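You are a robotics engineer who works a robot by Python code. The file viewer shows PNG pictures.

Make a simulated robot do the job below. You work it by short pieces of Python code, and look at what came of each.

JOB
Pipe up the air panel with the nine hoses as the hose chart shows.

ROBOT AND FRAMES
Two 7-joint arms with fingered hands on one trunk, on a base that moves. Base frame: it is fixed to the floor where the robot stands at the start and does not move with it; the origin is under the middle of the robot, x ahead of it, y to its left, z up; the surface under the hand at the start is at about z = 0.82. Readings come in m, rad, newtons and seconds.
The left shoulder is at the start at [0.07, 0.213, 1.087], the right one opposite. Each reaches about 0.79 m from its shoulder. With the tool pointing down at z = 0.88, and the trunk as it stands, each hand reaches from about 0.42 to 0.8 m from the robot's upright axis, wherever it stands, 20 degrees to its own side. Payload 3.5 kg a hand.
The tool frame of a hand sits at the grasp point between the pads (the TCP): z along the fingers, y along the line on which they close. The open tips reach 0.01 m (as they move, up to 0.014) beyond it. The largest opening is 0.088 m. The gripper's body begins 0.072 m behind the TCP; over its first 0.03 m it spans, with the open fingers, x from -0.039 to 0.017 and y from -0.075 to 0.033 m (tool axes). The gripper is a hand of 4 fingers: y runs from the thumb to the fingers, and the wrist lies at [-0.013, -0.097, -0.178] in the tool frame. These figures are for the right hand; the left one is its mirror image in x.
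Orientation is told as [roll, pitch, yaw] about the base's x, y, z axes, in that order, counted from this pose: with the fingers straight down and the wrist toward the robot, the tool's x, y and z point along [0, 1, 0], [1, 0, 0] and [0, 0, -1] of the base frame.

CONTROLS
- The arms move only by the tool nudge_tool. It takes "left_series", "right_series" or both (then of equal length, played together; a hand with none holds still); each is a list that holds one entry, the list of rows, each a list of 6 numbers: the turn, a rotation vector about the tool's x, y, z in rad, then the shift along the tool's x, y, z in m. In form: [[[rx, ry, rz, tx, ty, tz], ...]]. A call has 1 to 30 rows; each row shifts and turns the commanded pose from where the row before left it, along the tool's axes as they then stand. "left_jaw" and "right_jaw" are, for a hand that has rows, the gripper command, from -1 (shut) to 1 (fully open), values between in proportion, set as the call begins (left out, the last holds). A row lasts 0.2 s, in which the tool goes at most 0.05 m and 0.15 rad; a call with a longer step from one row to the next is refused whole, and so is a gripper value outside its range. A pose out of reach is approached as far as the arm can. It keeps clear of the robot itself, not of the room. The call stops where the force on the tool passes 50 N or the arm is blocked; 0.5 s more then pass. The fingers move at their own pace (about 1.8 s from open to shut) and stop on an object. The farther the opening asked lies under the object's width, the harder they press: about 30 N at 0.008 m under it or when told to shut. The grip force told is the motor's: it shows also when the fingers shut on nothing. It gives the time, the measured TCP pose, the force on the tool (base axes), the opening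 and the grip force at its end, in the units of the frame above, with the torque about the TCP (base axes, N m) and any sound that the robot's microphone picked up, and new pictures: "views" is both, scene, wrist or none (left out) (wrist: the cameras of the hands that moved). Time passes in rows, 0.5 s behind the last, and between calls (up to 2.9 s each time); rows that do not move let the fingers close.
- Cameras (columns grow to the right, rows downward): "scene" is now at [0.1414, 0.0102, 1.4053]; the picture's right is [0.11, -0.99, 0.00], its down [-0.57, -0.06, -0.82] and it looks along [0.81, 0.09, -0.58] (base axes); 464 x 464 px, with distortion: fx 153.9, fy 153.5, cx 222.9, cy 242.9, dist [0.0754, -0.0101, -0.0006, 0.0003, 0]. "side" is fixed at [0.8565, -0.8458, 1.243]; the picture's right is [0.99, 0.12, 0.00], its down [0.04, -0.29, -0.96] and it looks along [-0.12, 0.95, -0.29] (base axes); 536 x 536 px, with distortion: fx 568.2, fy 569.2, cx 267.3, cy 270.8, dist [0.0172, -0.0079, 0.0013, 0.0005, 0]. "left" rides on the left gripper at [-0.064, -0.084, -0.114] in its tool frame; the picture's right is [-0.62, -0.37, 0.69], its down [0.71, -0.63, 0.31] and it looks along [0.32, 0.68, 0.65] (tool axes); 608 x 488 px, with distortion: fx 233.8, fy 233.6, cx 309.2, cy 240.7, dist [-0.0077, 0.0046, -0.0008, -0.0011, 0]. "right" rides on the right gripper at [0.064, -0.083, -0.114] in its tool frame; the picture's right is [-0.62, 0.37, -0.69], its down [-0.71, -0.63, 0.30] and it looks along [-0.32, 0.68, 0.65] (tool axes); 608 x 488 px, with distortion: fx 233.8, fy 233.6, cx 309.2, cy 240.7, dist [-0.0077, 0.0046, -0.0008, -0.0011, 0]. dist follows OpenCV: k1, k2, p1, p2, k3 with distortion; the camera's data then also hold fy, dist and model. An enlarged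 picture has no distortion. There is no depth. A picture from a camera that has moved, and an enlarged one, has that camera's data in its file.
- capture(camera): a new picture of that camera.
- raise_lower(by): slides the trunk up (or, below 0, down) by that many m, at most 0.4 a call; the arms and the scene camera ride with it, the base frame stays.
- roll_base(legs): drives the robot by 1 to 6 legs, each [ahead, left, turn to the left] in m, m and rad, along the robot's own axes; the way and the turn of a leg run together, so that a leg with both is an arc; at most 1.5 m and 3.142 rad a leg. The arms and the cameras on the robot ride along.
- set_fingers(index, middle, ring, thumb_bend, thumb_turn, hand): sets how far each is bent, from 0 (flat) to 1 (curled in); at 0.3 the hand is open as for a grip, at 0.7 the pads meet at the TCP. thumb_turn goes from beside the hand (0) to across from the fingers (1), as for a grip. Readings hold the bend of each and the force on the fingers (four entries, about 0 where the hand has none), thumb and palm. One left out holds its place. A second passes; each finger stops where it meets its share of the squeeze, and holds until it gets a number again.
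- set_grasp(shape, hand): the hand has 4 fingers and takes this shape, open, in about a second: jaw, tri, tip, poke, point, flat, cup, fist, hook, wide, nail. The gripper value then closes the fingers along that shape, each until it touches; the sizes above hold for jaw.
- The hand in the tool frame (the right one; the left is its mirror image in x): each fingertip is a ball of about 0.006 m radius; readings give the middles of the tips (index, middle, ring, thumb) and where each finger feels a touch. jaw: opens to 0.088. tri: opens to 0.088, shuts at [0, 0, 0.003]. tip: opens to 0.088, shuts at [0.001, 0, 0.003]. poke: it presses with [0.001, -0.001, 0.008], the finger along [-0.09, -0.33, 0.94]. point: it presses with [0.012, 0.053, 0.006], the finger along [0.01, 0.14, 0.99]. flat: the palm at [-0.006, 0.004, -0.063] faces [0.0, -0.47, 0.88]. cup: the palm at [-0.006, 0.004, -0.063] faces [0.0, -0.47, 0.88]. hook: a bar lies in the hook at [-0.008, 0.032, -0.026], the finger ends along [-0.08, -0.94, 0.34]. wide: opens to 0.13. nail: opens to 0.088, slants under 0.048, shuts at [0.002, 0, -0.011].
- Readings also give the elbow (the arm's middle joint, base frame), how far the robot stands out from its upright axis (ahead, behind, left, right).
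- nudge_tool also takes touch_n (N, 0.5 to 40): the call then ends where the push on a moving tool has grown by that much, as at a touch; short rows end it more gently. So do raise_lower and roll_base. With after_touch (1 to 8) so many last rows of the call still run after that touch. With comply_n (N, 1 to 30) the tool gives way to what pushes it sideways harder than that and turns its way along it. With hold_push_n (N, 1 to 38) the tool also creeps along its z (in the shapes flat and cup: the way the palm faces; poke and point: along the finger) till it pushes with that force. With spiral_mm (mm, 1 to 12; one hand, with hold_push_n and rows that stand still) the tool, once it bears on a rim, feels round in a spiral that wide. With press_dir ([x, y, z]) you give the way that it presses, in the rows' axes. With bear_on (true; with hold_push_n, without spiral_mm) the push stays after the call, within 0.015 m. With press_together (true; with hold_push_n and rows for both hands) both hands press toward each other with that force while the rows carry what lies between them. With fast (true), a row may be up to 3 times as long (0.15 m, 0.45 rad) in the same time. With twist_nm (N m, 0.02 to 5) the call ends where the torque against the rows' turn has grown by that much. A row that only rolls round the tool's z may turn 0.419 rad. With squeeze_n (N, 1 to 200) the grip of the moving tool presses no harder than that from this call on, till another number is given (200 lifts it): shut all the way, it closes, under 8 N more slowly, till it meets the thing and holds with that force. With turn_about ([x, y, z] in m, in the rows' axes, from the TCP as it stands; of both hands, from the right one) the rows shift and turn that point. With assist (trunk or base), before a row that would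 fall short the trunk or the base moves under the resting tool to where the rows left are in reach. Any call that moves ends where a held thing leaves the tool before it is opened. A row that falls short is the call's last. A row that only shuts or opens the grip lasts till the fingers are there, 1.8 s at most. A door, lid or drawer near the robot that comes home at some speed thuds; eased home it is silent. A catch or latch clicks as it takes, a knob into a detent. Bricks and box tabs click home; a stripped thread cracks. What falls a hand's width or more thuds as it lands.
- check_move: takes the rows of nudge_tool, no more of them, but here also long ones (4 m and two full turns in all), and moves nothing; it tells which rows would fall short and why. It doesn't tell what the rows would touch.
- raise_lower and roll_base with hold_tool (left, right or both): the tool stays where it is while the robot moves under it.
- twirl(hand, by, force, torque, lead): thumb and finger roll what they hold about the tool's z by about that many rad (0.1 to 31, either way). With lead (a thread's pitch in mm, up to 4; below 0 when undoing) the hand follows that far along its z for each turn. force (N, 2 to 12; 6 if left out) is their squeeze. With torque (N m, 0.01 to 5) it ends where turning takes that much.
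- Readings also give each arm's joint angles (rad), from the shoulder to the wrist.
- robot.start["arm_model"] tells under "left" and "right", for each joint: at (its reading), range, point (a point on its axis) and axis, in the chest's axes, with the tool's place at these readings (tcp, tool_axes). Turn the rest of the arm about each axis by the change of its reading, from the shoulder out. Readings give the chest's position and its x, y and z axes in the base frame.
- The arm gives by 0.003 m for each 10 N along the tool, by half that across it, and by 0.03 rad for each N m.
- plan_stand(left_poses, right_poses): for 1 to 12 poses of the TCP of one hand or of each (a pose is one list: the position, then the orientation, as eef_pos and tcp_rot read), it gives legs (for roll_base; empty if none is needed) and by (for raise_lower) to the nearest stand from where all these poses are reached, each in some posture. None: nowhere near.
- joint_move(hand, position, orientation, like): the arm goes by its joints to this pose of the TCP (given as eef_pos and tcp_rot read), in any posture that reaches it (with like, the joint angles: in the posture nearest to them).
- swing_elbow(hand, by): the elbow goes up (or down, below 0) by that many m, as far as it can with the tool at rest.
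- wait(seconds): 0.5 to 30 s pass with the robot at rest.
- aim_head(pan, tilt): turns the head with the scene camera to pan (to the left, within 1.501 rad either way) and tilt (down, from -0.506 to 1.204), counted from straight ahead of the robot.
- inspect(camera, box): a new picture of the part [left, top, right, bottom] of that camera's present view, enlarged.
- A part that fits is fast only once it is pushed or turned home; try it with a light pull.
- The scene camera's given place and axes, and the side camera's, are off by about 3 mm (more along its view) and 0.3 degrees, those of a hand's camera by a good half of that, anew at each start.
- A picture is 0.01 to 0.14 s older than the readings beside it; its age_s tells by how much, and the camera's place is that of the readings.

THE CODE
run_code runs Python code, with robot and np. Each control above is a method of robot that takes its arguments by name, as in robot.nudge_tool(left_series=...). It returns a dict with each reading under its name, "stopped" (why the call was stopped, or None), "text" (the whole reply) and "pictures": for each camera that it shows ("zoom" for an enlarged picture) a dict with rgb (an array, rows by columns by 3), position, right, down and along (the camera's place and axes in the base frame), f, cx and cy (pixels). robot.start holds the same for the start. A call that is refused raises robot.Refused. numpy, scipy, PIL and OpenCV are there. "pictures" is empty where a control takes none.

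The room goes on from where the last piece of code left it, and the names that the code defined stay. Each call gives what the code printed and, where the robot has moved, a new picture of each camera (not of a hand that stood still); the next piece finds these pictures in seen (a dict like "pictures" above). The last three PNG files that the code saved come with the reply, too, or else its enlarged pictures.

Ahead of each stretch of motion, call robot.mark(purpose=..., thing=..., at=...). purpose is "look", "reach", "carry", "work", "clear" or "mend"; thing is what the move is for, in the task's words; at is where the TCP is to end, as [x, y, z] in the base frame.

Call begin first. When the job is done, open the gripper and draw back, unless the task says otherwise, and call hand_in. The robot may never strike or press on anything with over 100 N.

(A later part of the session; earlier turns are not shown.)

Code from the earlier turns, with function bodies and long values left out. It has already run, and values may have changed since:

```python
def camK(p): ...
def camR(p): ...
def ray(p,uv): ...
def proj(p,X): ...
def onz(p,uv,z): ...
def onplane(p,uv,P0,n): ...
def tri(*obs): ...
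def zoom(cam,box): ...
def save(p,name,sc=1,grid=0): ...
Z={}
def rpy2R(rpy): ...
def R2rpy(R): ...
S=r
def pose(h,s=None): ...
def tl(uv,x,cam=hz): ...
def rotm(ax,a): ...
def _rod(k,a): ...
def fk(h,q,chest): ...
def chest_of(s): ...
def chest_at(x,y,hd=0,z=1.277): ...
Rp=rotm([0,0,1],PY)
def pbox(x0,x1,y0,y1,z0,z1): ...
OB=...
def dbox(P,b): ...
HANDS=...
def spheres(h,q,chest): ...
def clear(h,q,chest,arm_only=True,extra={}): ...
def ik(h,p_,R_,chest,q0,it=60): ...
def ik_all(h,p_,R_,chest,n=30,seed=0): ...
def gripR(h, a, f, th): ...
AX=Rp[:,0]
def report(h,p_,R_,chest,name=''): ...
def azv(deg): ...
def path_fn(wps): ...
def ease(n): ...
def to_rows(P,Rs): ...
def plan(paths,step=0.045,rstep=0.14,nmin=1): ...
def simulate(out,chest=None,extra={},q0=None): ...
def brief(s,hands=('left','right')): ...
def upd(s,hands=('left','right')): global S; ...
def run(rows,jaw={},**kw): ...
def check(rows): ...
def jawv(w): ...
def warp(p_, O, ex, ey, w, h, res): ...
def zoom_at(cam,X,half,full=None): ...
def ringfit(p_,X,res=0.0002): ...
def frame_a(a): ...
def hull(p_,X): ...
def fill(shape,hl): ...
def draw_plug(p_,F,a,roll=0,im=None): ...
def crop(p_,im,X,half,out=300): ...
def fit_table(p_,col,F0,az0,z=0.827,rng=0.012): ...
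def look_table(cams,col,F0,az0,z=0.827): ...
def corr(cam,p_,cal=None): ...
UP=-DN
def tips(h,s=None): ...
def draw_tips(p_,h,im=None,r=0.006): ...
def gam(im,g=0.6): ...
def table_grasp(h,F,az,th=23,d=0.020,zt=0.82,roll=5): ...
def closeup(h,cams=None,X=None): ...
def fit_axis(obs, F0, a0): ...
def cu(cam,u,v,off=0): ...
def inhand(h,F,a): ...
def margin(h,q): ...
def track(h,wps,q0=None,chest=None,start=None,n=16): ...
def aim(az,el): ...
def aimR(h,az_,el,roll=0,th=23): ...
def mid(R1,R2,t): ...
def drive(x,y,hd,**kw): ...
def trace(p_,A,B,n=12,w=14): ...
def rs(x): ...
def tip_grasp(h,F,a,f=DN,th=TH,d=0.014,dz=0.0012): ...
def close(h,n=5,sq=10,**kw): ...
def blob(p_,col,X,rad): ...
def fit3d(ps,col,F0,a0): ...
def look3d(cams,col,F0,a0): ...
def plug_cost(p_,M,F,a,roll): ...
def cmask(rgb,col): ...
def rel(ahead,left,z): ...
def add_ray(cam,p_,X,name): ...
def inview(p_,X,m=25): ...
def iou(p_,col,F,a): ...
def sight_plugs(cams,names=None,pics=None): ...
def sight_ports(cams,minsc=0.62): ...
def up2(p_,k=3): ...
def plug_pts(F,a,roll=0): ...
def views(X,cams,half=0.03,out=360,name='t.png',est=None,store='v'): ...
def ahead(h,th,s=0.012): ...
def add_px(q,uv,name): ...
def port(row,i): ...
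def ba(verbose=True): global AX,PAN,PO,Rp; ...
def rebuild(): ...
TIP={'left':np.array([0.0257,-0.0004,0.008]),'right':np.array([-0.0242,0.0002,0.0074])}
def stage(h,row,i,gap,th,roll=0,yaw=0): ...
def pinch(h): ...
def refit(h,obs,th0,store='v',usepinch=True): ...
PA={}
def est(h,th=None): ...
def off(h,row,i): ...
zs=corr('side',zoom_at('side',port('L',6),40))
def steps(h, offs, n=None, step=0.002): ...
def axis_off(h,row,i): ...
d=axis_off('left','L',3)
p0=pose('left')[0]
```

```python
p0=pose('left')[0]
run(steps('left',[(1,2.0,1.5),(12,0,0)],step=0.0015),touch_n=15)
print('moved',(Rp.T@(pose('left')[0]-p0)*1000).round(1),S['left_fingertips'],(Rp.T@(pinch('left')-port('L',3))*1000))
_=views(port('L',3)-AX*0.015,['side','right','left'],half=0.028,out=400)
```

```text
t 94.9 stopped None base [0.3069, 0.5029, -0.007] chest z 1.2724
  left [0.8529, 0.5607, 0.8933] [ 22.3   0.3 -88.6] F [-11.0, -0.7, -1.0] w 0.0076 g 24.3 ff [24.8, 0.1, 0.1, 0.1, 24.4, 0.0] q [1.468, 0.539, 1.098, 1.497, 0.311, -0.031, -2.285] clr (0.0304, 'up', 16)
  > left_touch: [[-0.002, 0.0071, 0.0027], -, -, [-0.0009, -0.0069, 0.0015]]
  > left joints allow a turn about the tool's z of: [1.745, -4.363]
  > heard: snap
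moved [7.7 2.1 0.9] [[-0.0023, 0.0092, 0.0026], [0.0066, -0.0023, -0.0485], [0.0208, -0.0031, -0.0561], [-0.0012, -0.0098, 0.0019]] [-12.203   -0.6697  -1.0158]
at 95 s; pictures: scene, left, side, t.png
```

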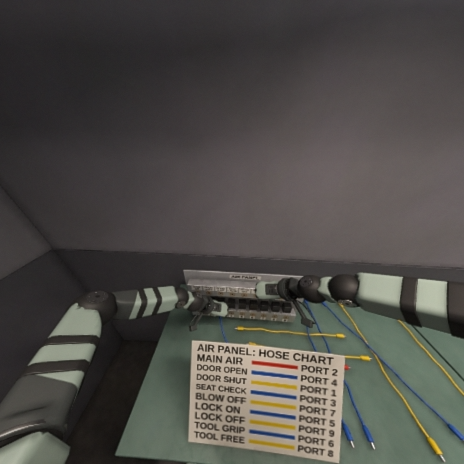

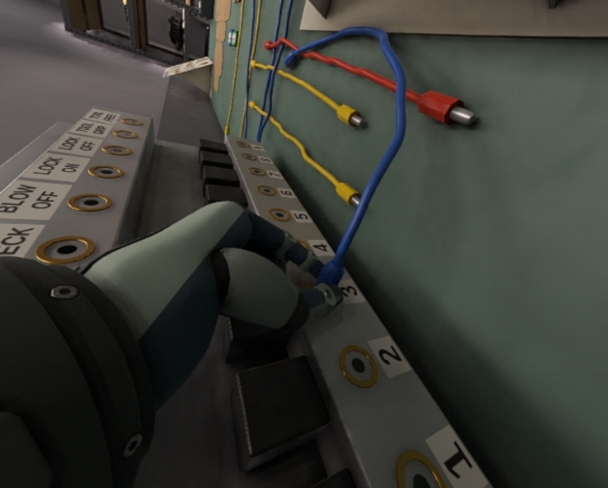

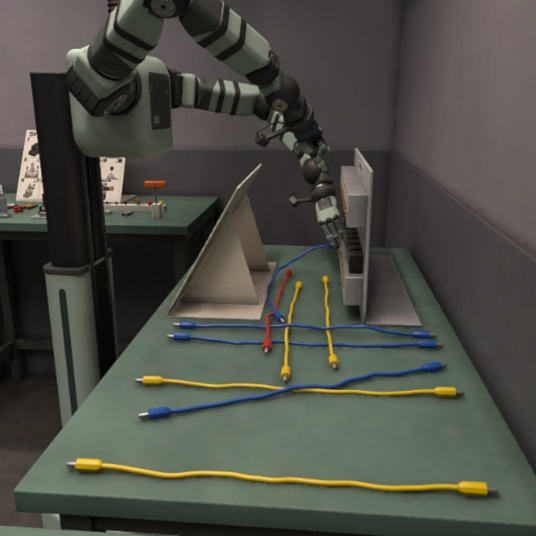

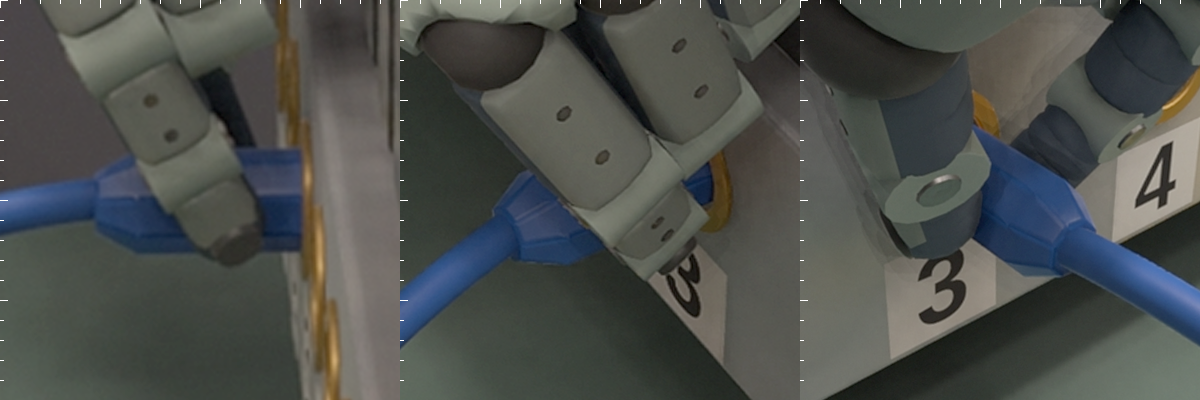

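```python
p0=pose('left')[0]
run(steps('left',[(-6,0,0)],step=0.002))
print('moved',(Rp.T@(pose('left')[0]-p0)*1000).round(1),(Rp.T@(pinch('left')-port('L',3))*1000))
i1=views(port('L',3)-AX*0.015,['side'],half=0.028,out=400,name=None)
i2=views(np.array([0.772,0.15,0.835]),['side','scene','left'],half=0.06,out=400,name=None)
save(np.hstack([i1,i2]),'t.png')
```

```text
t 95.7 stopped None base [0.307, 0.5028, -0.007] chest z 1.2712
  left [0.8518, 0.5605, 0.8934] [ 22.5   0.2 -88.5] F [-6.1, -0.1, -1.3] w 0.0075 g 24.4 ff [24.5, 0.0, 0.0, 0.0, 24.3, 0.1] q [1.47, 0.548, 1.096, 1.518, 0.305, -0.012, -2.283] clr (0.0324, 'up', 16)
  > left_touch: [[-0.002, 0.0065, 0.0033], -, -, [-0.0001, -0.0072, 0.0023]]
  > left joints allow a turn about the tool's z of: [1.745, -4.363]
moved [-1.1 -0.2  0.1] [-13.3038  -0.8402  -0.9176]
at 96 s; pictures: scene, side, t.png
```

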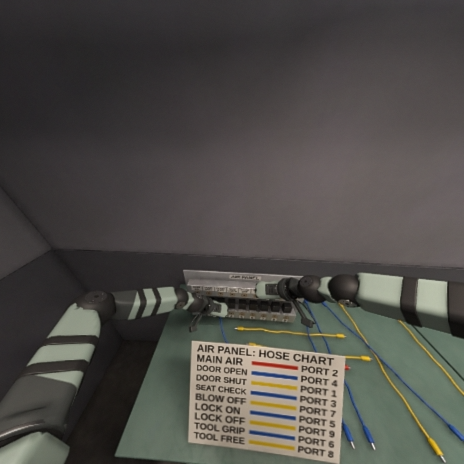

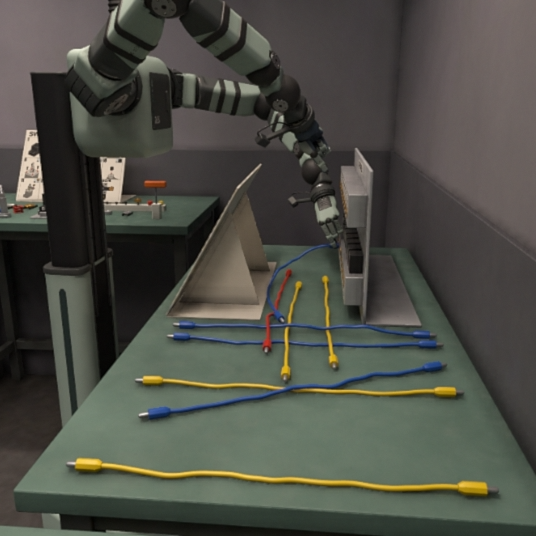

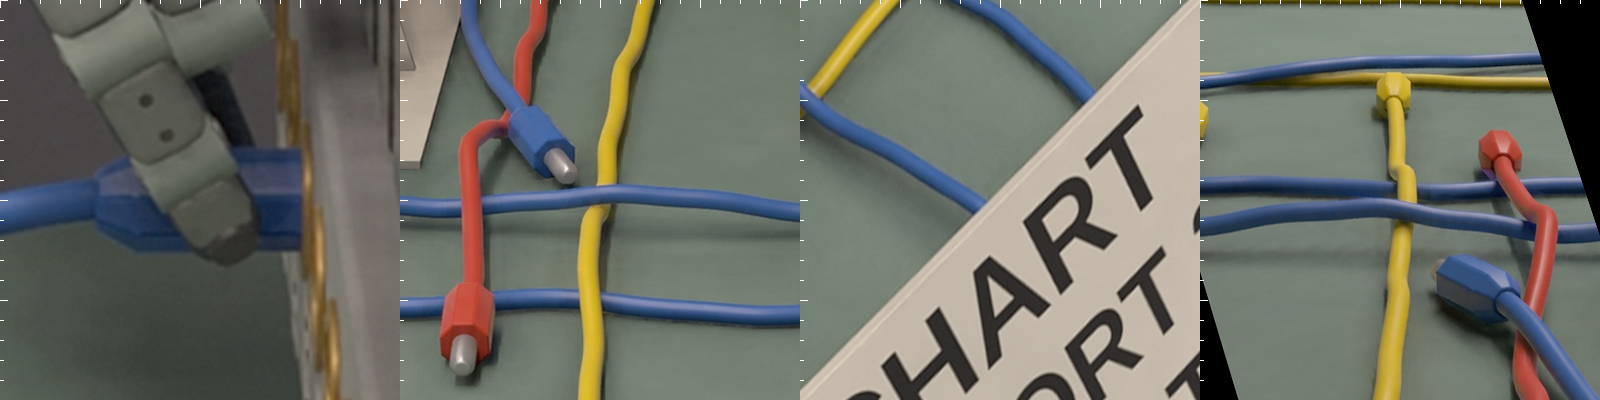

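```python
p0=pose('left')[0]
run(steps('left',[(-10,0,0)],step=0.002),touch_n=9)
print('moved',(Rp.T@(pose('left')[0]-p0)*1000).round(1),(Rp.T@(pinch('left')-port('L',3))*1000))
i1=views(port('L',3)-AX*0.015,['side'],half=0.028,out=400)
Ft,at=look3d(['side','left'],'b',np.array([0.768,0.172,0.828]),azv(-65)) if False else (None,None)
```

```text
t 97.5 stopped stopped in row 5 (left hand): the force on the tool changed by as much as was asked; the commanded pose now lies on the row's line, as far along as the tool got base [0.3069, 0.5028, -0.007] chest z 1.2714
  left [0.8493, 0.5615, 0.8939] [ 23.    0.3 -87.9] F [1.3, -2.4, -4.1] w 0.0076 g 24.1 ff [24.0, 0.0, 0.1, 0.1, 20.9, 0.1] q [1.475, 0.562, 1.089, 1.55, 0.293, 0.017, -2.279] clr (0.0356, 'up', 16)
  > left_touch: [[-0.0008, 0.0067, 0.0031], -, -, [0.0005, -0.006, 0.0011]]
  > left joints allow a turn about the tool's z of: [1.745, -4.538]
  > stopped in row 5 (left hand): the force on the tool changed by as much as was asked; the commanded pose now lies on the row's line, as far along as the tool got
moved [-2.5  1.1  0.5] [-13.9078  -0.0121   0.3554]
at 98 s; pictures: scene, side, t.png
```

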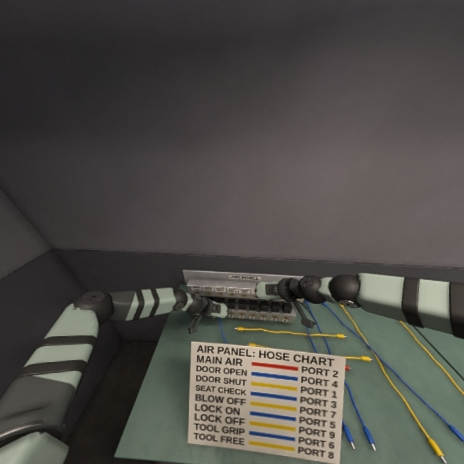

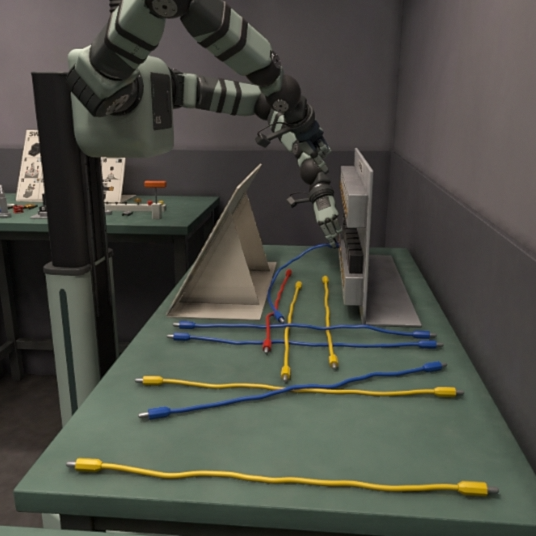

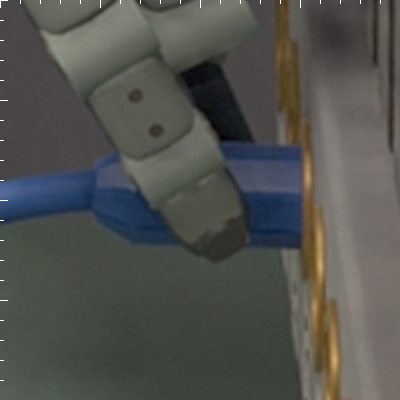

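```python
def release(h,w=0.028):
    return upd(robot.nudge_tool(**{h+'_series':[[[0]*6]],h+'_jaw':jawv(w)}),(h,))
i2=views(np.array([0.765,0.185,0.832]),['side','left'],half=0.03,out=400,name=None)
save(i2,'t.png')
F,a=fit3d([Z['v_side'],Z['v_left']],'b',np.array([0.772,0.178,0.828]),aim(-62,-12))[:2]; print(F,a,np.degrees(np.arctan2(a[1],a[0])),np.degrees(np.arcsin(a[2])))
save(np.hstack([draw_plug(Z['v_'+c_],F,a) for c_ in ('side','left')]),'t.png')
for th,azh in ((20,-50),(25,-45),(30,-40)):
    gp,gR=tip_grasp('right',F,azv(azh),th=th); gp[:2]+=(azv(azh)*0.014-a*0.014)[:2]
    for ch_ in (chest_of(S),chest_at(0.30,0.35)):
        sols=ik_all('right',gp,gR,ch_,n=20); L=sorted([(clear('right',q,ch_,True),round(margin('right',q),2),q.round(2)) for q in sols],key=lambda t:-t[0][0])
        print(th,azh,ch_[0][1].round(2),len(L),L[0] if L else None,'| worst',L[-1][0] if L else None)
```

```text
[0.7208 0.1911 0.8234] [ 0.5939 -0.6093  0.5255] -45.73294032757241 31.701305920490796
20 -50 0.5 7 ((-0.0109, 'chart', 16), 0.56, array([ 1.69,  0.84,  0.12,  1.95, -0.53,  0.57, -1.92])) | worst (-0.0109, 'chart', 16)
20 -50 0.35 8 ((-0.0108, 'chart', 16), 0.52, array([ 1.64,  0.23,  0.24,  2.  , -0.19,  0.97, -1.23])) | worst (-0.011, 'chart', 16)
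25 -45 0.5 8 ((-0.0104, 'chart', 16), 0.56, array([ 1.64,  0.86,  0.13,  1.96, -0.62,  0.58, -2.11])) | worst (-0.0104, 'chart', 16)
25 -45 0.35 7 ((-0.0104, 'chart', 16), 0.51, array([ 1.61,  0.22,  0.22,  2.  , -0.29,  1.03, -1.43])) | worst (-0.0104, 'chart', 16)
30 -40 0.5 6 ((-0.0076, 'chart', 16), 0.56, array([ 1.58,  0.88,  0.15,  1.95, -0.71,  0.58, -2.31])) | worst (-0.0076, 'chart', 16)
30 -40 0.35 8 ((-0.0076, 'chart', 16), 0.52, array([ 1.58,  0.2 ,  0.16,  1.99, -0.48,  1.08, -1.66])) | worst (-0.0077, 'chart', 16)
at 98 s; pictures: t.png
```

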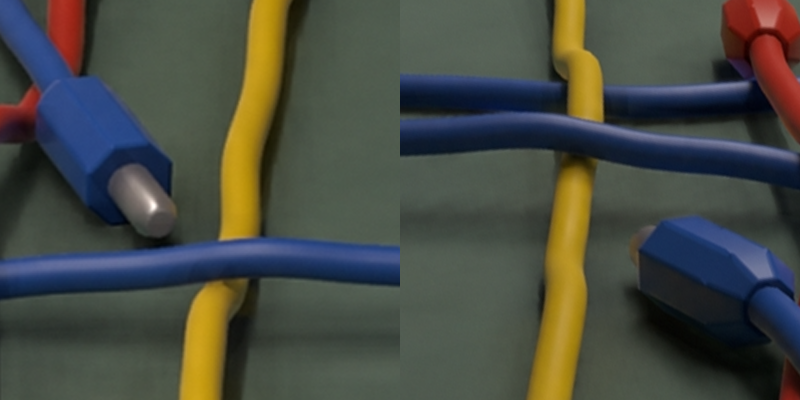

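```python
F,a,e=fit_axis([(Z['v_side'],(159,222),0.014),(Z['v_side'],(128,184),0.0),(Z['v_side'],(54,88),-0.0298),(Z['v_left'],(365,304),-0.0298),(Z['v_left'],(240,243),0.013)],np.array([0.755,0.2,0.83]),azv(-62))
def azel(a): return round(float(np.degrees(np.arctan2(a[1],a[0]))),1),round(float(np.degrees(np.arcsin(a[2]))),1)
print(F,a,azel(a),e,'middle',F-a*0.014)
save(np.hstack([draw_plug(Z['v_'+c_],F,a) for c_ in ('side','left')]),'t.png')
Fb,ab=F,a
for th,azh in ((15,-60),(15,-45),(20,-35),(25,-30),(25,-15)):
    gp,gR=tip_grasp('right',F-a*0.014,azv(azh),th=th,d=0,dz=0)
    for ch_ in (chest_of(S),):
        sols=ik_all('right',gp,gR,ch_,n=20); L=sorted([(clear('right',q,ch_,True),round(margin('right',q),2),q.round(2)) for q in sols],key=lambda t:-t[0][0])
        print(th,azh,ch_[0][1].round(2),len(L),L[0] if L else None,'| worst',L[-1][0] if L else None)
```

```text
[0.7525 0.202  0.8281] [ 0.4428 -0.8885 -0.1202] (-63.5, -6.9) 2.0017923768443615 middle [0.7463 0.2144 0.8298]
15 -60 0.5 9 ((-0.0234, 'chart', 16), 0.61, array([ 1.75,  0.67,  0.13,  1.9 , -0.35,  0.61, -1.47])) | worst (-0.0235, 'chart', 16)
15 -45 0.5 10 ((-0.0003, 'chart', 16), 0.67, array([ 1.75,  0.74,  0.12,  1.84, -0.43,  0.37, -1.74])) | worst (-0.0004, 'chart', 16)
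20 -35 0.5 10 ((0.0046, 'chart', 16), 0.69, array([ 1.73,  0.76,  0.11,  1.83, -0.5 ,  0.31, -1.97])) | worst (0.0045, 'chart', 16)
25 -30 0.5 10 ((0.0032, 'chart', 16), 0.68, array([ 1.7 ,  0.78,  0.11,  1.83, -0.56,  0.32, -2.13])) | worst (-0.0014, 'chart', 11)
25 -15 0.5 9 ((0.0323, 'chart', 16), 0.73, array([ 1.71,  0.79,  0.09,  1.73, -0.58,  0.05, -2.27])) | worst (0.0322, 'chart', 16)
at 98 s; pictures: t.png
```

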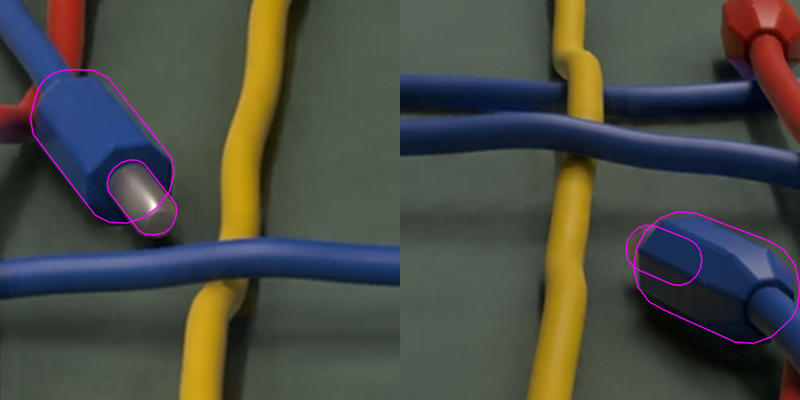

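```python
Cb=Fb-ab*0.014
def grasp_at(h,C,R_): return C-R_@np.array([0,0,0.003]),R_
gp,gR=grasp_at('right',Cb,aimR('right',-42,0,-8,16))
robot.mark(purpose='clear',thing='blue hose in port 3',at=[0.82,0.66,1.13])
release('left')
pl,Rl=pose('left')
WL=(np.array([0.815,0.66,1.13]),aimR('left',0,0,0,30))
rows,out=plan({'left':[(pl+UP*0.035-AX*0.016,Rl),(pl+UP*0.12-AX*0.035+Rp[:,1]*0.03,Rl),WL],'right':[(np.array([0.79,0.24,1.02]),mid(pose('right')[1],gR,0.6)),(gp+UP*0.08+azv(0)*0.015,gR),(gp+UP*0.03,gR)]},step=0.035); simulate(out); check(rows)
```

```text
t 99.8 stopped None base [0.307, 0.5028, -0.007] chest z 1.2711
  left [0.8497, 0.5626, 0.8942] [ 23.    0.3 -88. ] F [0.1, 0.8, -0.3] w 0.0276 g 0.0 ff [0.1, 0.0, 0.0, 0.0, 0.1, 0.1] q [1.473, 0.559, 1.089, 1.541, 0.295, 0.009, -2.281] clr (0.0349, 'up', 16)
  > left_mean force: [0.2, -0.91, -0.42]
  > right_mean force: [0.19, -0.02, -0.14]
  > left joints allow a turn about the tool's z of: [1.745, -4.538]
 sim left n 15 err 0.0001 clear (0.0047, 'sol', 25) limit margin 0.51 q [ 2.05  1.03  1.21  2.01  0.69 -0.19 -2.19]
 sim right n 15 err 0.0001 clear (-0.0199, 'chart', 19) limit margin 0.46 q [ 1.84  0.91  0.39  1.93  0.06  0.34 -1.81]
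 arm-arm 0.158
 check: every row is in reach
left fingertips at the last pose, as now bent (base frame): [[0.815, 0.639, 1.128], [0.799, 0.663, 1.17], [0.808, 0.666, 1.182], [0.815, 0.68, 1.13]]
right fingertips at the last pose, as now bent (base frame): [[0.748, 0.217, 0.859], [0.745, 0.223, 0.912], [0.753, 0.215, 0.922], [0.744, 0.212, 0.862]]
at 100 s; pictures: scene, left, side
```

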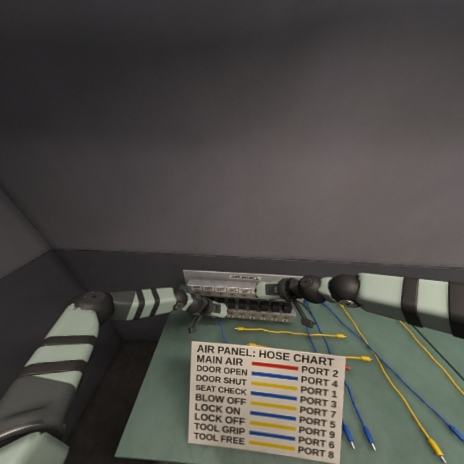

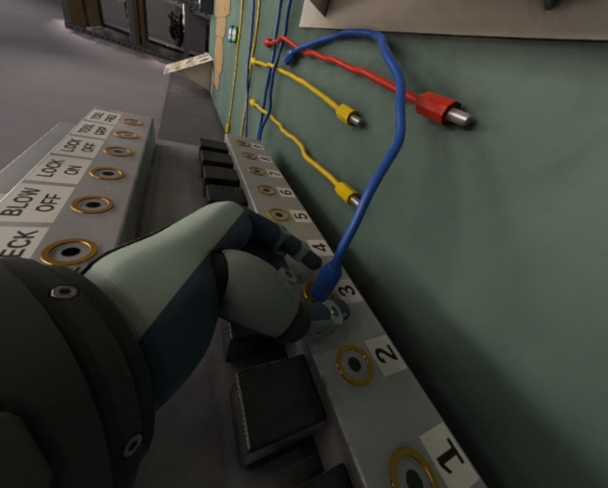

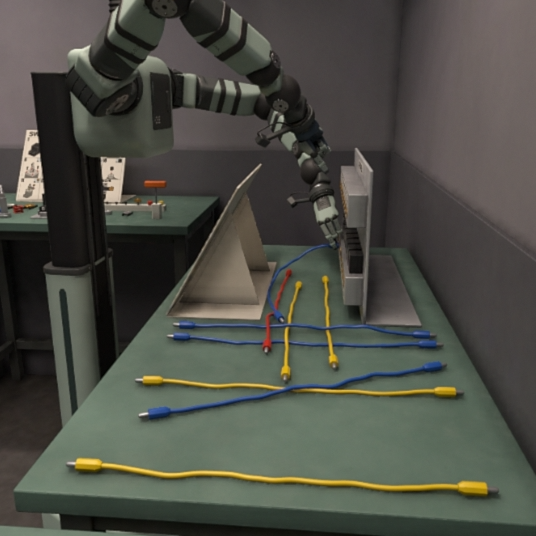

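```python
def trace_clear(h,o,extra={}):
    q=np.array(S[h+'_joint angles']); L=[]
    for p_,R_ in zip(*o): q,e=ik(h,p_,R_,chest_of(S),q); c=clear(h,q,chest_of(S),False,extra); L.append('%.0f%s%d'%(c[0]*1000,c[1][:2],c[2]))
    print(h,' '.join(L))
R1=pose('right')[1]
rows,out=plan({'left':[(pl+UP*0.035-AX*0.016,Rl),(pl+UP*0.12-AX*0.035+Rp[:,1]*0.03,Rl),WL],'right':[(np.array([0.82,0.26,1.01]),mid(R1,gR,0.3)),(np.array([0.79,0.19,0.90]),mid(R1,gR,0.85)),(gp+UP*0.025,gR)]},step=0.035); simulate(out); trace_clear('right',out['right'])
q,e=ik('right',gp,gR,chest_of(S),[1.84,0.91,0.39,1.93,0.06,0.34,-1.81]); sp=spheres('right',q,chest_of(S)); print([(n,(dbox(sp[:,:3],OB[n])-sp[:,3]).round(3).min(),int((dbox(sp[:,:3],OB[n])-sp[:,3]).argmin())) for n in ('chart','g1')])
```

```text
sim left n 15 err 0.0001 clear (0.0047, 'sol', 25) limit margin 0.51 q [ 2.05  1.03  1.21  2.01  0.69 -0.19 -2.19]
 sim right n 15 err 0.0000 clear (-0.0145, 'chart', 16) limit margin 0.51 q [ 1.8   0.92  0.42  1.92  0.06  0.34 -1.83]
 arm-arm 0.152
right 67ch19 63ch19 55ch19 43ch19 30ch19 17ch19 6ch19 2ch19 8ch19 15ch19 20ch19 22ch19 20ch19 8ch16 -6ch16 -14ch16
[('chart', np.float64(-0.004), 16), ('g1', np.float64(0.046), 19)]
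at 100 s; pictures: none, as the robot has not moved
```

```python
def hand_clear(h,p_,R_,names=('chart','g1','g2')):
    Hs=np.vstack([HANDS,[-0.013,-0.097,-0.178,0.039]]).copy()
    if h=='left': Hs[:,0]*=-1
    P_=Hs[:,:3]@R_.T+p_; return min((dbox(P_,OB[n])-Hs[:,3]).min() for n in names)
for roll in (0,-8,-14):
    for th in (0,8,16):
        print(roll,th,[(az_,round(1000*hand_clear('right',*grasp_at('right',Cb,aimR('right',az_,0,roll,th))))) for az_ in (-63,-50,-40,-30,-20)])
```

```text
0 0 [(-63, 14), (-50, 19), (-40, 21), (-30, 32), (-20, 49)]
0 8 [(-63, -10), (-50, 11), (-40, 15), (-30, 22), (-20, 39)]
0 16 [(-63, -27), (-50, -12), (-40, 5), (-30, 15), (-20, 32)]
-8 0 [(-63, 16), (-50, 25), (-40, 25), (-30, 29), (-20, 39)]
-8 8 [(-63, -3), (-50, 8), (-40, 19), (-30, 20), (-20, 30)]
-8 16 [(-63, -12), (-50, -11), (-40, -2), (-30, 10), (-20, 23)]
-14 0 [(-63, 21), (-50, 32), (-40, 30), (-30, 30), (-20, 35)]
-14 8 [(-63, 7), (-50, 13), (-40, 19), (-30, 22), (-20, 26)]
-14 16 [(-63, -5), (-50, -1), (-40, 1), (-30, 6), (-20, 14)]
at 100 s; pictures: none, as the robot has not moved
```

```python
gp,gR=grasp_at('right',Cb,aimR('right',-53,0,-7,4)); print(hand_clear('right',gp,gR))
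pre=gp+np.array([0.012,-0.018,0.025])
rows,out=plan({'left':[(pl+UP*0.035-AX*0.016,Rl),(pl+UP*0.12-AX*0.035+Rp[:,1]*0.03,Rl),WL],'right':[(np.array([0.835,0.27,1.02]),mid(R1,gR,0.35)),(np.array([0.80,0.18,0.91]),mid(R1,gR,0.85)),(pre,gR)]},step=0.035); simulate(out); trace_clear('right',out['right']); check(rows)
```

```text
0.01592466580420919
 sim left n 15 err 0.0001 clear (0.0047, 'sol', 25) limit margin 0.51 q [ 2.05  1.03  1.21  2.01  0.69 -0.19 -2.19]
 sim right n 15 err 0.0002 clear (0.0145, 'up', 23) limit margin 0.51 q [ 1.8   0.95  0.46  1.77  0.12  0.12 -1.56]
 arm-arm 0.150
right 67ch19 62up29 52up29 39up29 26up25 18up25 16up25 15up25 14up23 16up23 20up23 28ch19 29ch19 25ch19 22ch19 21ch19
 check: every row is in reach
left fingertips at the last pose, as now bent (base frame): [[0.815, 0.639, 1.128], [0.799, 0.663, 1.17], [0.808, 0.666, 1.182], [0.815, 0.68, 1.13]]
right fingertips at the last pose, as now bent (base frame): [[0.761, 0.199, 0.855], [0.764, 0.196, 0.907], [0.771, 0.185, 0.914], [0.756, 0.194, 0.856]]
at 100 s; pictures: scene, side
```

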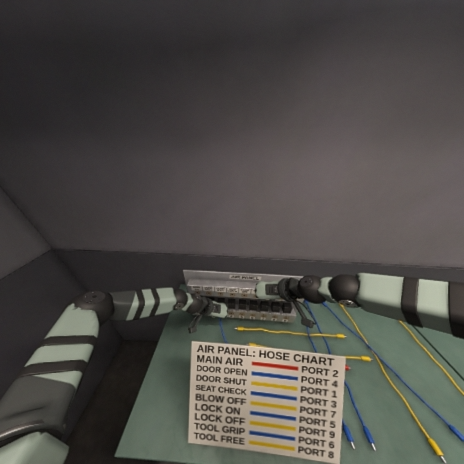

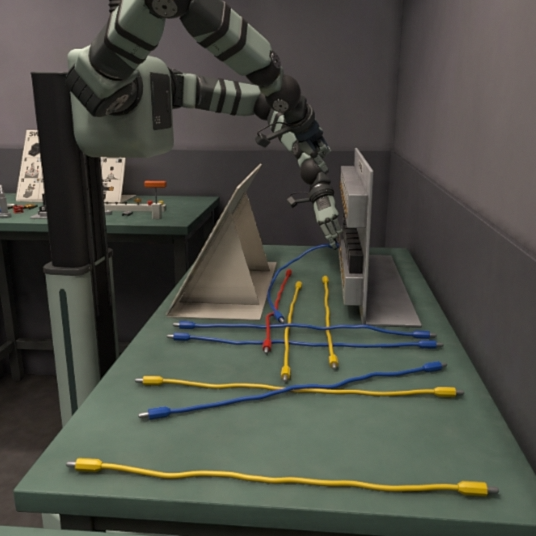

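```python
robot.mark(purpose='reach',thing='free plug of the blue hose',at=list(gp))
rows,out=plan({'left':[(pl+UP*0.035-AX*0.016,Rl),(pl+UP*0.12-AX*0.035+Rp[:,1]*0.03,Rl),WL],'right':[(np.array([0.831,0.27,1.02]),mid(R1,gR,0.35)),(np.array([0.798,0.18,0.91]),mid(R1,gR,0.85)),(pre,gR)]},step=0.03)
run(rows,{'right':jawv(0.027)})
print((pose('right')[0]-pre)*1000,S['right_fingertips'])
_=views(Cb,['side','right','left'],half=0.03,out=400,est=(Fb,ab))
```

```text
t 103.7 stopped None base [0.307, 0.5028, -0.007] chest z 1.2738
  left [0.8137, 0.6604, 1.1316] [ 30.1  -0.1 -90.2] F [0.4, -0.9, -0.1] w 0.0281 g 0.0 ff [0.0, 0.0, 0.1, 0.1, 0.1, 0.0] q [2.056, 1.042, 1.199, 2.016, 0.686, -0.192, -2.192] clr (0.1977, 'plate', 16)
  right [0.7591, 0.1967, 0.858] [-4.1  7.  37. ] F [0.5, 0.3, 0.6] w 0.0258 g 0.1 ff [0.1, 0.0, 0.0, 0.1, 0.1, 0.0] q [1.792, 0.948, 0.466, 1.773, 0.119, 0.127, -1.562] clr (0.0259, 'chart', 16)
  > left joints allow a turn about the tool's z of: [1.745, -1.222]
  > right joints allow a turn about the tool's z of: [4.712, -3.142]
[ 0.616  -0.0885  0.2487] [[0.0003, 0.0184, 0.0033], [-0.0066, -0.0039, -0.0402], [-0.021, -0.0061, -0.0471], [0.0001, -0.02, 0.0028]]
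at 104 s; pictures: scene, right, left, side, t.png
```

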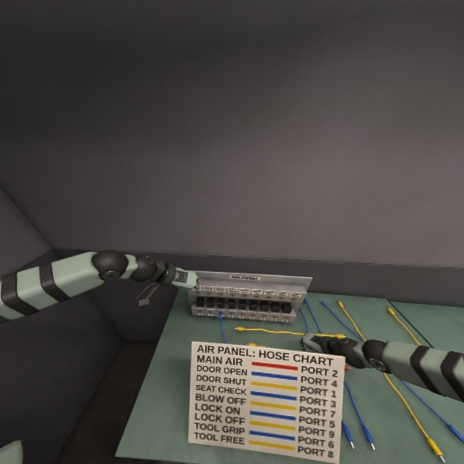

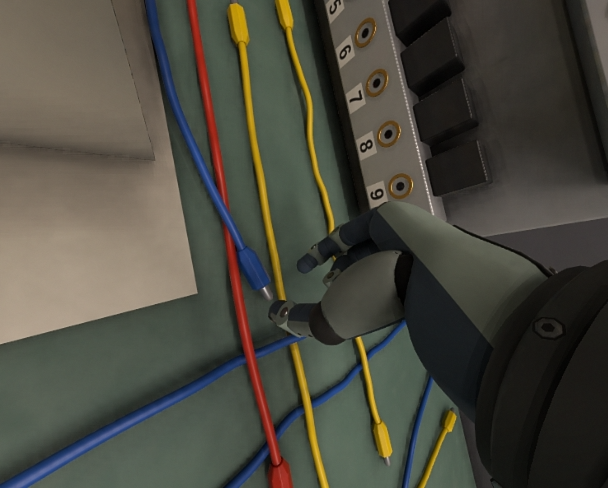

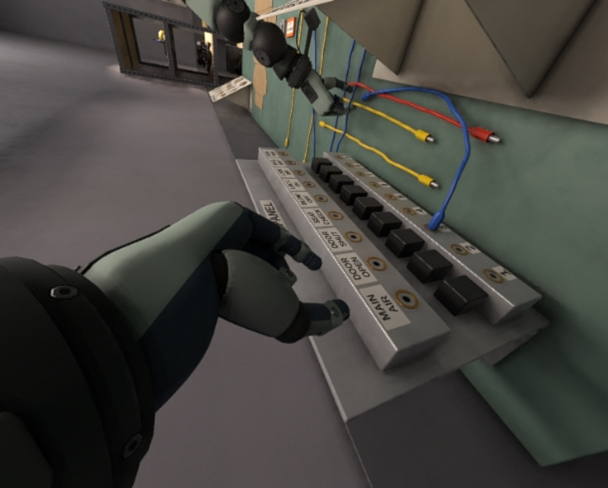

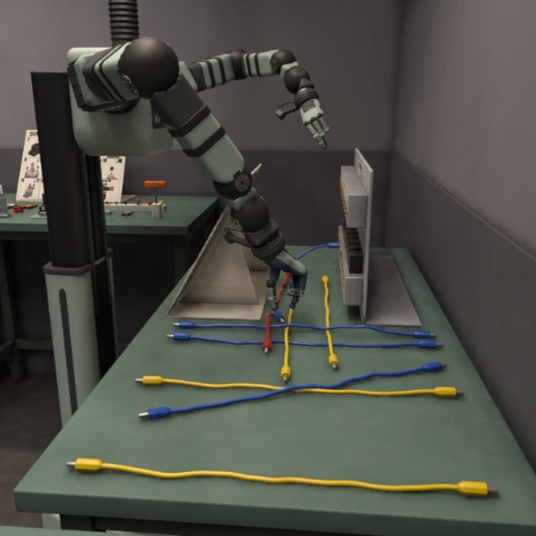

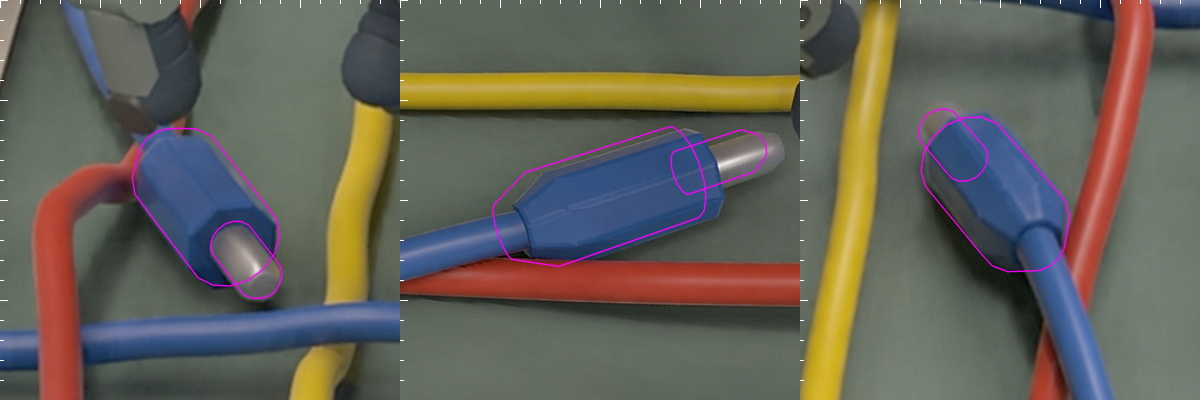

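```python
Fb,ab,e=fit_axis([(Z['v_side'],(261,279),0.014),(Z['v_side'],(155,143),-0.0298),(Z['v_right'],(381,147),0.014),(Z['v_right'],(121,231),-0.0298),(Z['v_left'],(135,113),0.014),(Z['v_left'],(237,238),-0.0298)],Fb,ab)
Cb=Fb-ab*0.0145; print(Fb,azel(ab),e,Cb)
gp,gR=grasp_at('right',Cb,aimR('right',-57,0,-6,4)); print(hand_clear('right',gp,gR))
rows,out=plan({'right':[(gp+np.array([0.002,-0.003,0.014]),gR),(gp,gR)]},step=0.006); simulate(out)
run(rows,touch_n=2)
d=pinch('right')-Cb; print('pinch off',(d*1000).round(1),tips('right')[[0,3]])
```

```text
[0.7521 0.1997 0.8292] (-63.8, -7.0) 2.5042354638533464 [0.7457 0.2126 0.831 ]
0.011194677093668039
 sim right n 9 err 0.0001 clear (0.0092, 'chart', 16) limit margin 0.70 q [ 1.68  0.92  0.5   1.79  0.05  0.25 -1.51]
 arm-arm 0.427
t 105.8 stopped None base [0.307, 0.5028, -0.007] chest z 1.2739
  right [0.7468, 0.2135, 0.8339] [-4.   6.  32.9] F [0.4, -0.3, 0.1] w 0.0259 g 0.1 ff [0.0, 0.0, 0.1, 0.0, 0.0, 0.0] q [1.693, 0.922, 0.483, 1.798, 0.044, 0.25, -1.513] clr (0.0092, 'chart', 16)
  > right joints allow a turn about the tool's z of: [4.538, -3.142]
pinch off [ 0.1  0.2 -0.1] [[0.7618 0.2233 0.8287]
 [0.7299 0.2024 0.8332]]
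at 106 s; pictures: scene, right, side
```

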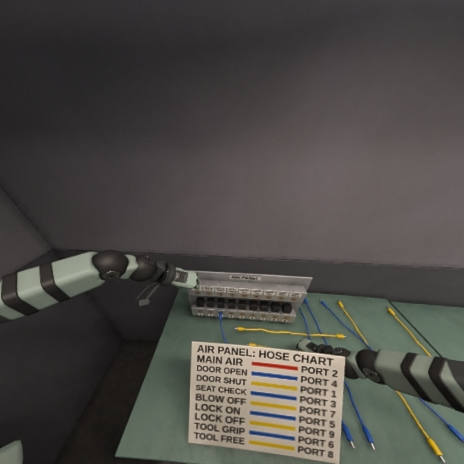

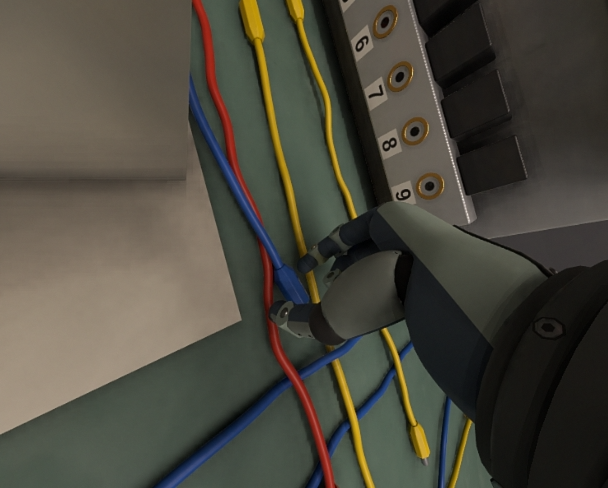

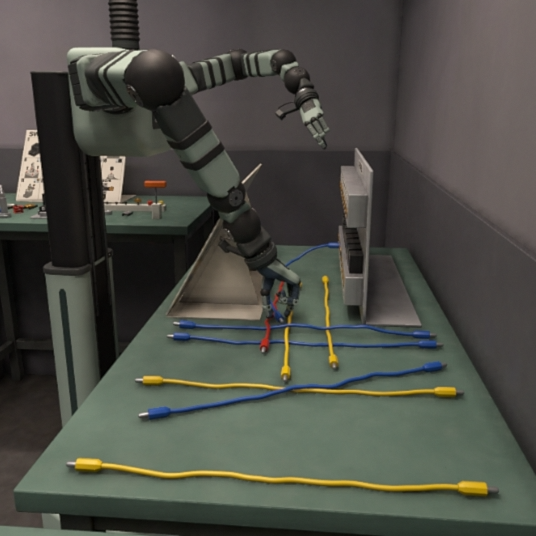

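```python
def grip_report(h):
    T=np.array(S[h+'_fingertips'])[[0,3]]; t=S.get(h+'_touch')
    print(' tips',(T*1000).round(1).tolist(),'touch',t)
close('right',n=4,sq=6); grip_report('right')
_=views(Cb,['side','right','left'],half=0.03,out=400,est=(Fb,ab))
```

```text
t 107.8 stopped None base [0.307, 0.5028, -0.007] chest z 1.2738
  right [0.7465, 0.2133, 0.834] [-4.   6.  32.9] F [0.1, 0.5, 0.5] w 0.0066 g 6.0 ff [6.4, 0.0, 0.0, 0.0, 5.6, 0.1] q [1.695, 0.923, 0.483, 1.798, 0.044, 0.25, -1.513] clr (0.0094, 'chart', 16)
  > left_mean force: [-0.11, -0.04, 0.13]
  > right_mean force: [-0.05, -0.01, 0.53]
  > right_touch: [[0.0012, 0.0062, 0.0046], -, -, [-0.0003, -0.0071, 0.0053]]
  > right joints allow a turn about the tool's z of: [4.538, -3.142]
 tips [[1.3, 10.1, 3.7], [-0.4, -10.8, 3.1]] touch [[0.0012, 0.0062, 0.0046], None, None, [-0.0003, -0.0071, 0.0053]]
at 108 s; pictures: scene, right, side, t.png
```

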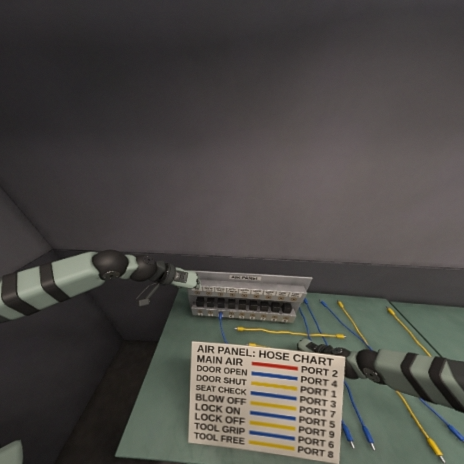

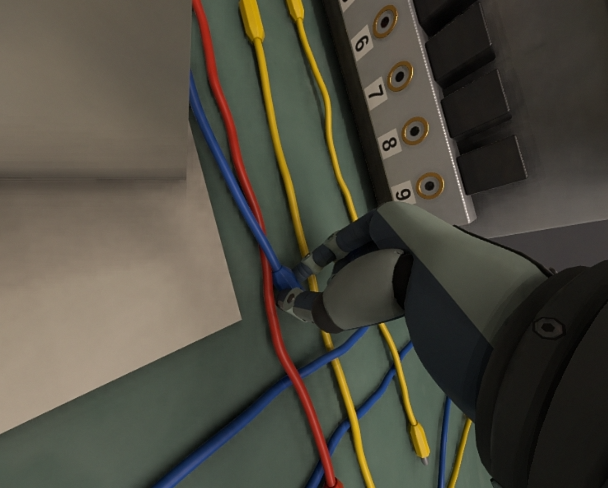

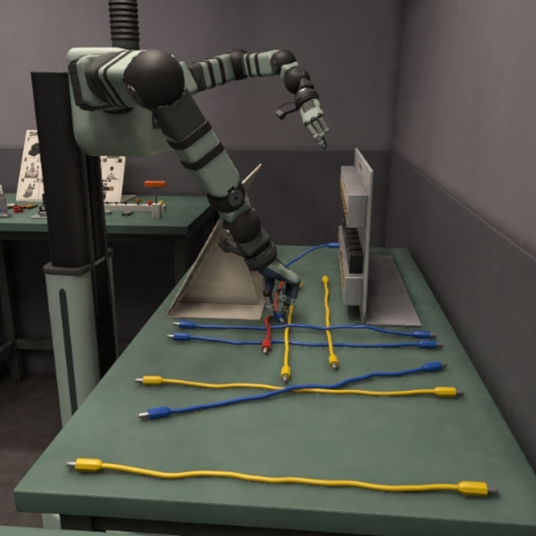

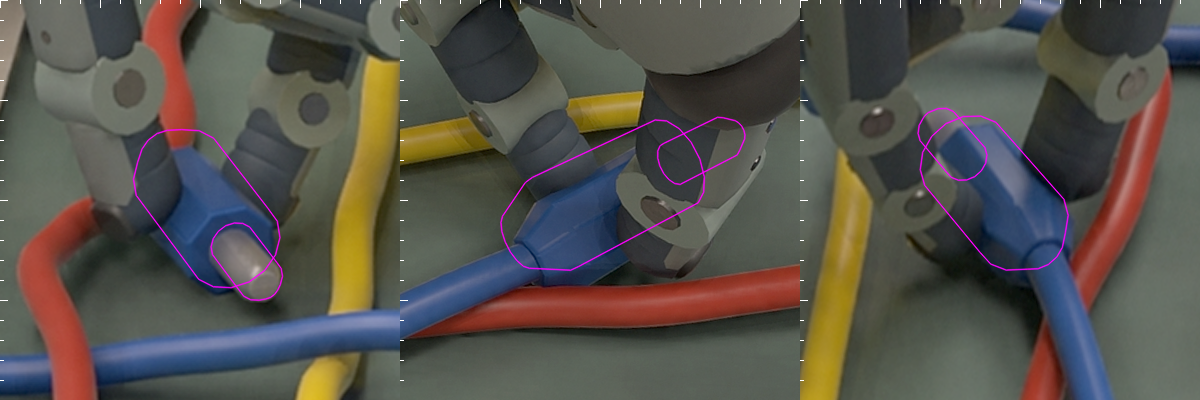

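```python
robot.mark(purpose='mend',thing='free plug of the blue hose',at=list(gp))
release('right',0.019)
C2=np.array([Cb[0],Cb[1],0.8270]); gp,gR=grasp_at('right',C2,aimR('right',-57,0,-2,4)); print(hand_clear('right',gp,gR))
rows,out=plan({'right':[(gp,gR)]},step=0.002,rstep=0.03); run(rows,touch_n=2); print(tips('right')[[0,3]])
close('right',n=4,sq=6); grip_report('right'); print(tips('right')[[0,3]])
_=views(Cb,['side','right'],half=0.03,out=400)
```

```text
t 109.3 stopped None base [0.307, 0.5028, -0.007] chest z 1.2738
  right [0.7464, 0.2132, 0.8336] [-4.   6.  32.9] F [-0.3, 0.8, 0.4] w 0.0183 g 0.0 ff [0.0, 0.1, 0.0, 0.0, 0.1, 0.0] q [1.693, 0.923, 0.483, 1.798, 0.044, 0.25, -1.515] clr (0.0094, 'chart', 16)
  > left_mean force: [-0.02, -0.12, -0.13]
  > right_mean force: [0.04, -0.11, 0.17]
  > right joints allow a turn about the tool's z of: [4.538, -3.142]
0.012750343239360452
t 111.0 stopped stopped in row 4 (right hand): the force on the tool changed by as much as was asked; the commanded pose now lies on the row's line, as far along as the tool got base [0.307, 0.5028, -0.007] chest z 1.2738
  right [0.7448, 0.2123, 0.8311] [-3.8  2.  32.9] F [-0.8, 0.6, 0.1] w 0.0176 g 0.1 ff [0.0, 0.0, 0.0, 0.1, 0.1, 0.0] q [1.655, 0.963, 0.476, 1.799, -0.068, 0.255, -1.581] clr (0.0114, 'chart', 16)
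  > right joints allow a turn about the tool's z of: [4.538, -3.142]
  > stopped in row 4 (right hand): the force on the tool changed by as much as was asked; the commanded pose now lies on the row's line, as far along as the tool got
[[0.7572 0.2206 0.8266]
 [0.7313 0.2035 0.8302]]
t 112.7 stopped None base [0.307, 0.5028, -0.007] chest z 1.2738
  right [0.7447, 0.2127, 0.8313] [-4.   2.8 32.9] F [0.7, 0.3, 1.7] w 0.0034 g 6.3 ff [8.2, 0.1, 0.0, 0.1, 7.6, 0.0] q [1.662, 0.955, 0.476, 1.799, -0.049, 0.26, -1.569] clr (0.0107, 'chart', 16)
  > left_mean force: [-0.34, 0.0, 0.04]
  > right_mean force: [0.06, -0.14, 1.16]
  > right_touch: [[0.0026, 0.0051, 0.0052], -, -, [0.0009, -0.0087, 0.0038]]
  > right joints allow a turn about the tool's z of: [4.538, -3.142]
 tips [[1.1, 8.3, 3.8], [-0.1, -13.3, 3.0]] touch [[0.0026, 0.0051, 0.0052], None, None, [0.0009, -0.0087, 0.0038]]
[[0.751  0.2178 0.827 ]
 [0.7336 0.2051 0.829 ]]
at 113 s; pictures: scene, right, side, t.png
```

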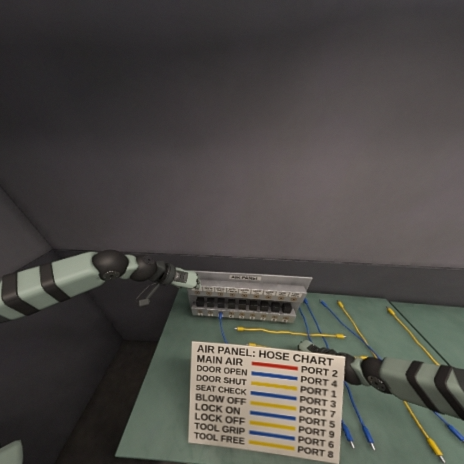

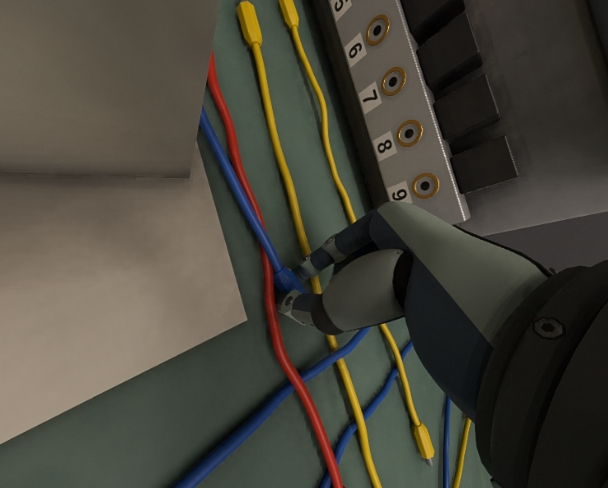

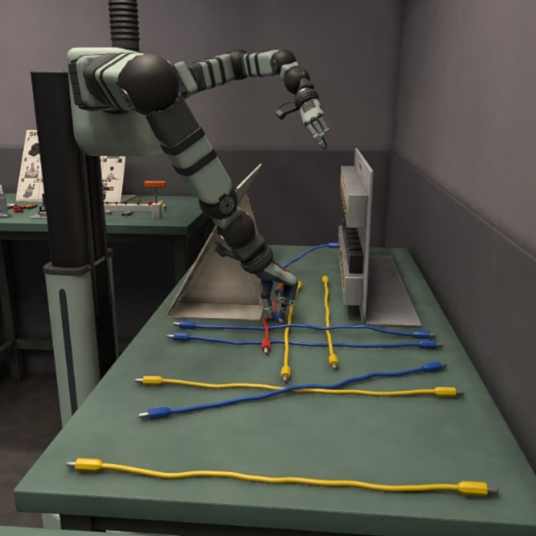

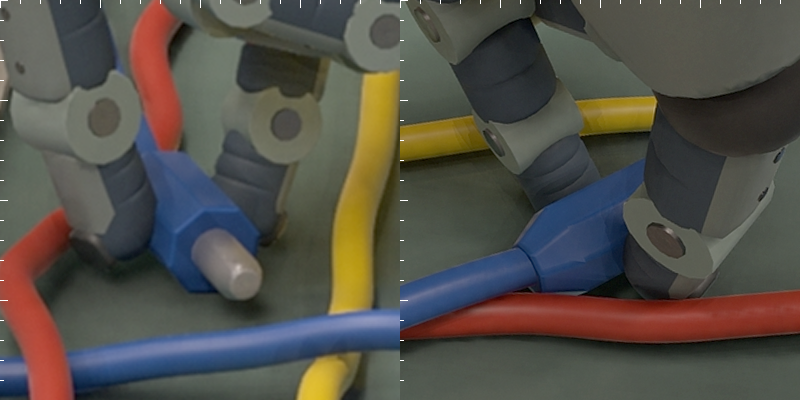

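```python
close('right',n=2,sq=10); grip_report('right')
TIP['right']=np.array([-0.027,-0.001,0.003]); PA['right']=np.array([-1.0,0,0])
SR=stage('right','U',4,0.012,20,-10)
robot.mark(purpose='carry',thing='blue hose to SEAT CHECK',at=list(port('U',4)-AX*0.014))
p_,R_=pose('right')
rows,out=plan({'right':[(p_+np.array([0.014,-0.012,0.025]),R_),(np.array([0.795,0.225,0.93]),mid(R_,SR[1],0.55)),(np.array([0.81,0.38,1.02]),SR[1]),SR]},step=0.025,rstep=0.1); simulate(out); trace_clear('right',out['right']); print(SR[0])
```

```text
t 113.3 stopped None base [0.307, 0.5028, -0.007] chest z 1.2738
  right [0.7453, 0.2132, 0.8315] [-4.   2.8 32.9] F [-0.3, -0.4, 1.9] w 0.004 g 10.7 ff [12.0, 0.0, 0.1, 0.1, 11.7, 0.0] q [1.66, 0.955, 0.476, 1.799, -0.051, 0.26, -1.569] clr (0.0106, 'chart', 16)
  > left_mean force: [-0.02, 0.03, 0.27]
  > right_mean force: [-0.02, 0.04, 1.8]
  > right_touch: [[0.001, 0.0049, 0.0041], -, -, [-0.0013, -0.0083, 0.0029]]
  > right joints allow a turn about the tool's z of: [4.538, -3.142]
 tips [[1.1, 8.3, 3.8], [-0.1, -13.3, 3.0]] touch [[0.001, 0.0049, 0.0041], None, None, [-0.0013, -0.0083, 0.0029]]
 sim right n 29 err 0.0002 clear (0.0022, 'chart', 19) limit margin 0.56 q [ 2.05  0.16  0.77  1.66  0.3  -0.16 -1.71]
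 arm-arm 0.078
right 11ch16 14ch16 19ch16 19ch19 18ch19 16ch19 16ch19 15ch19 15ch19 15ch19 14ch19 14ch19 14ch19 13ch19 9ch19 6ch19 3ch19 2ch19 9ch19 18ch19 26ch19 33ch19 37ch19 36up25 33up25 30up25 27up25 23up25 21up25 20up25
[0.8275 0.5108 1.0248]
at 113 s; pictures: scene, side
```

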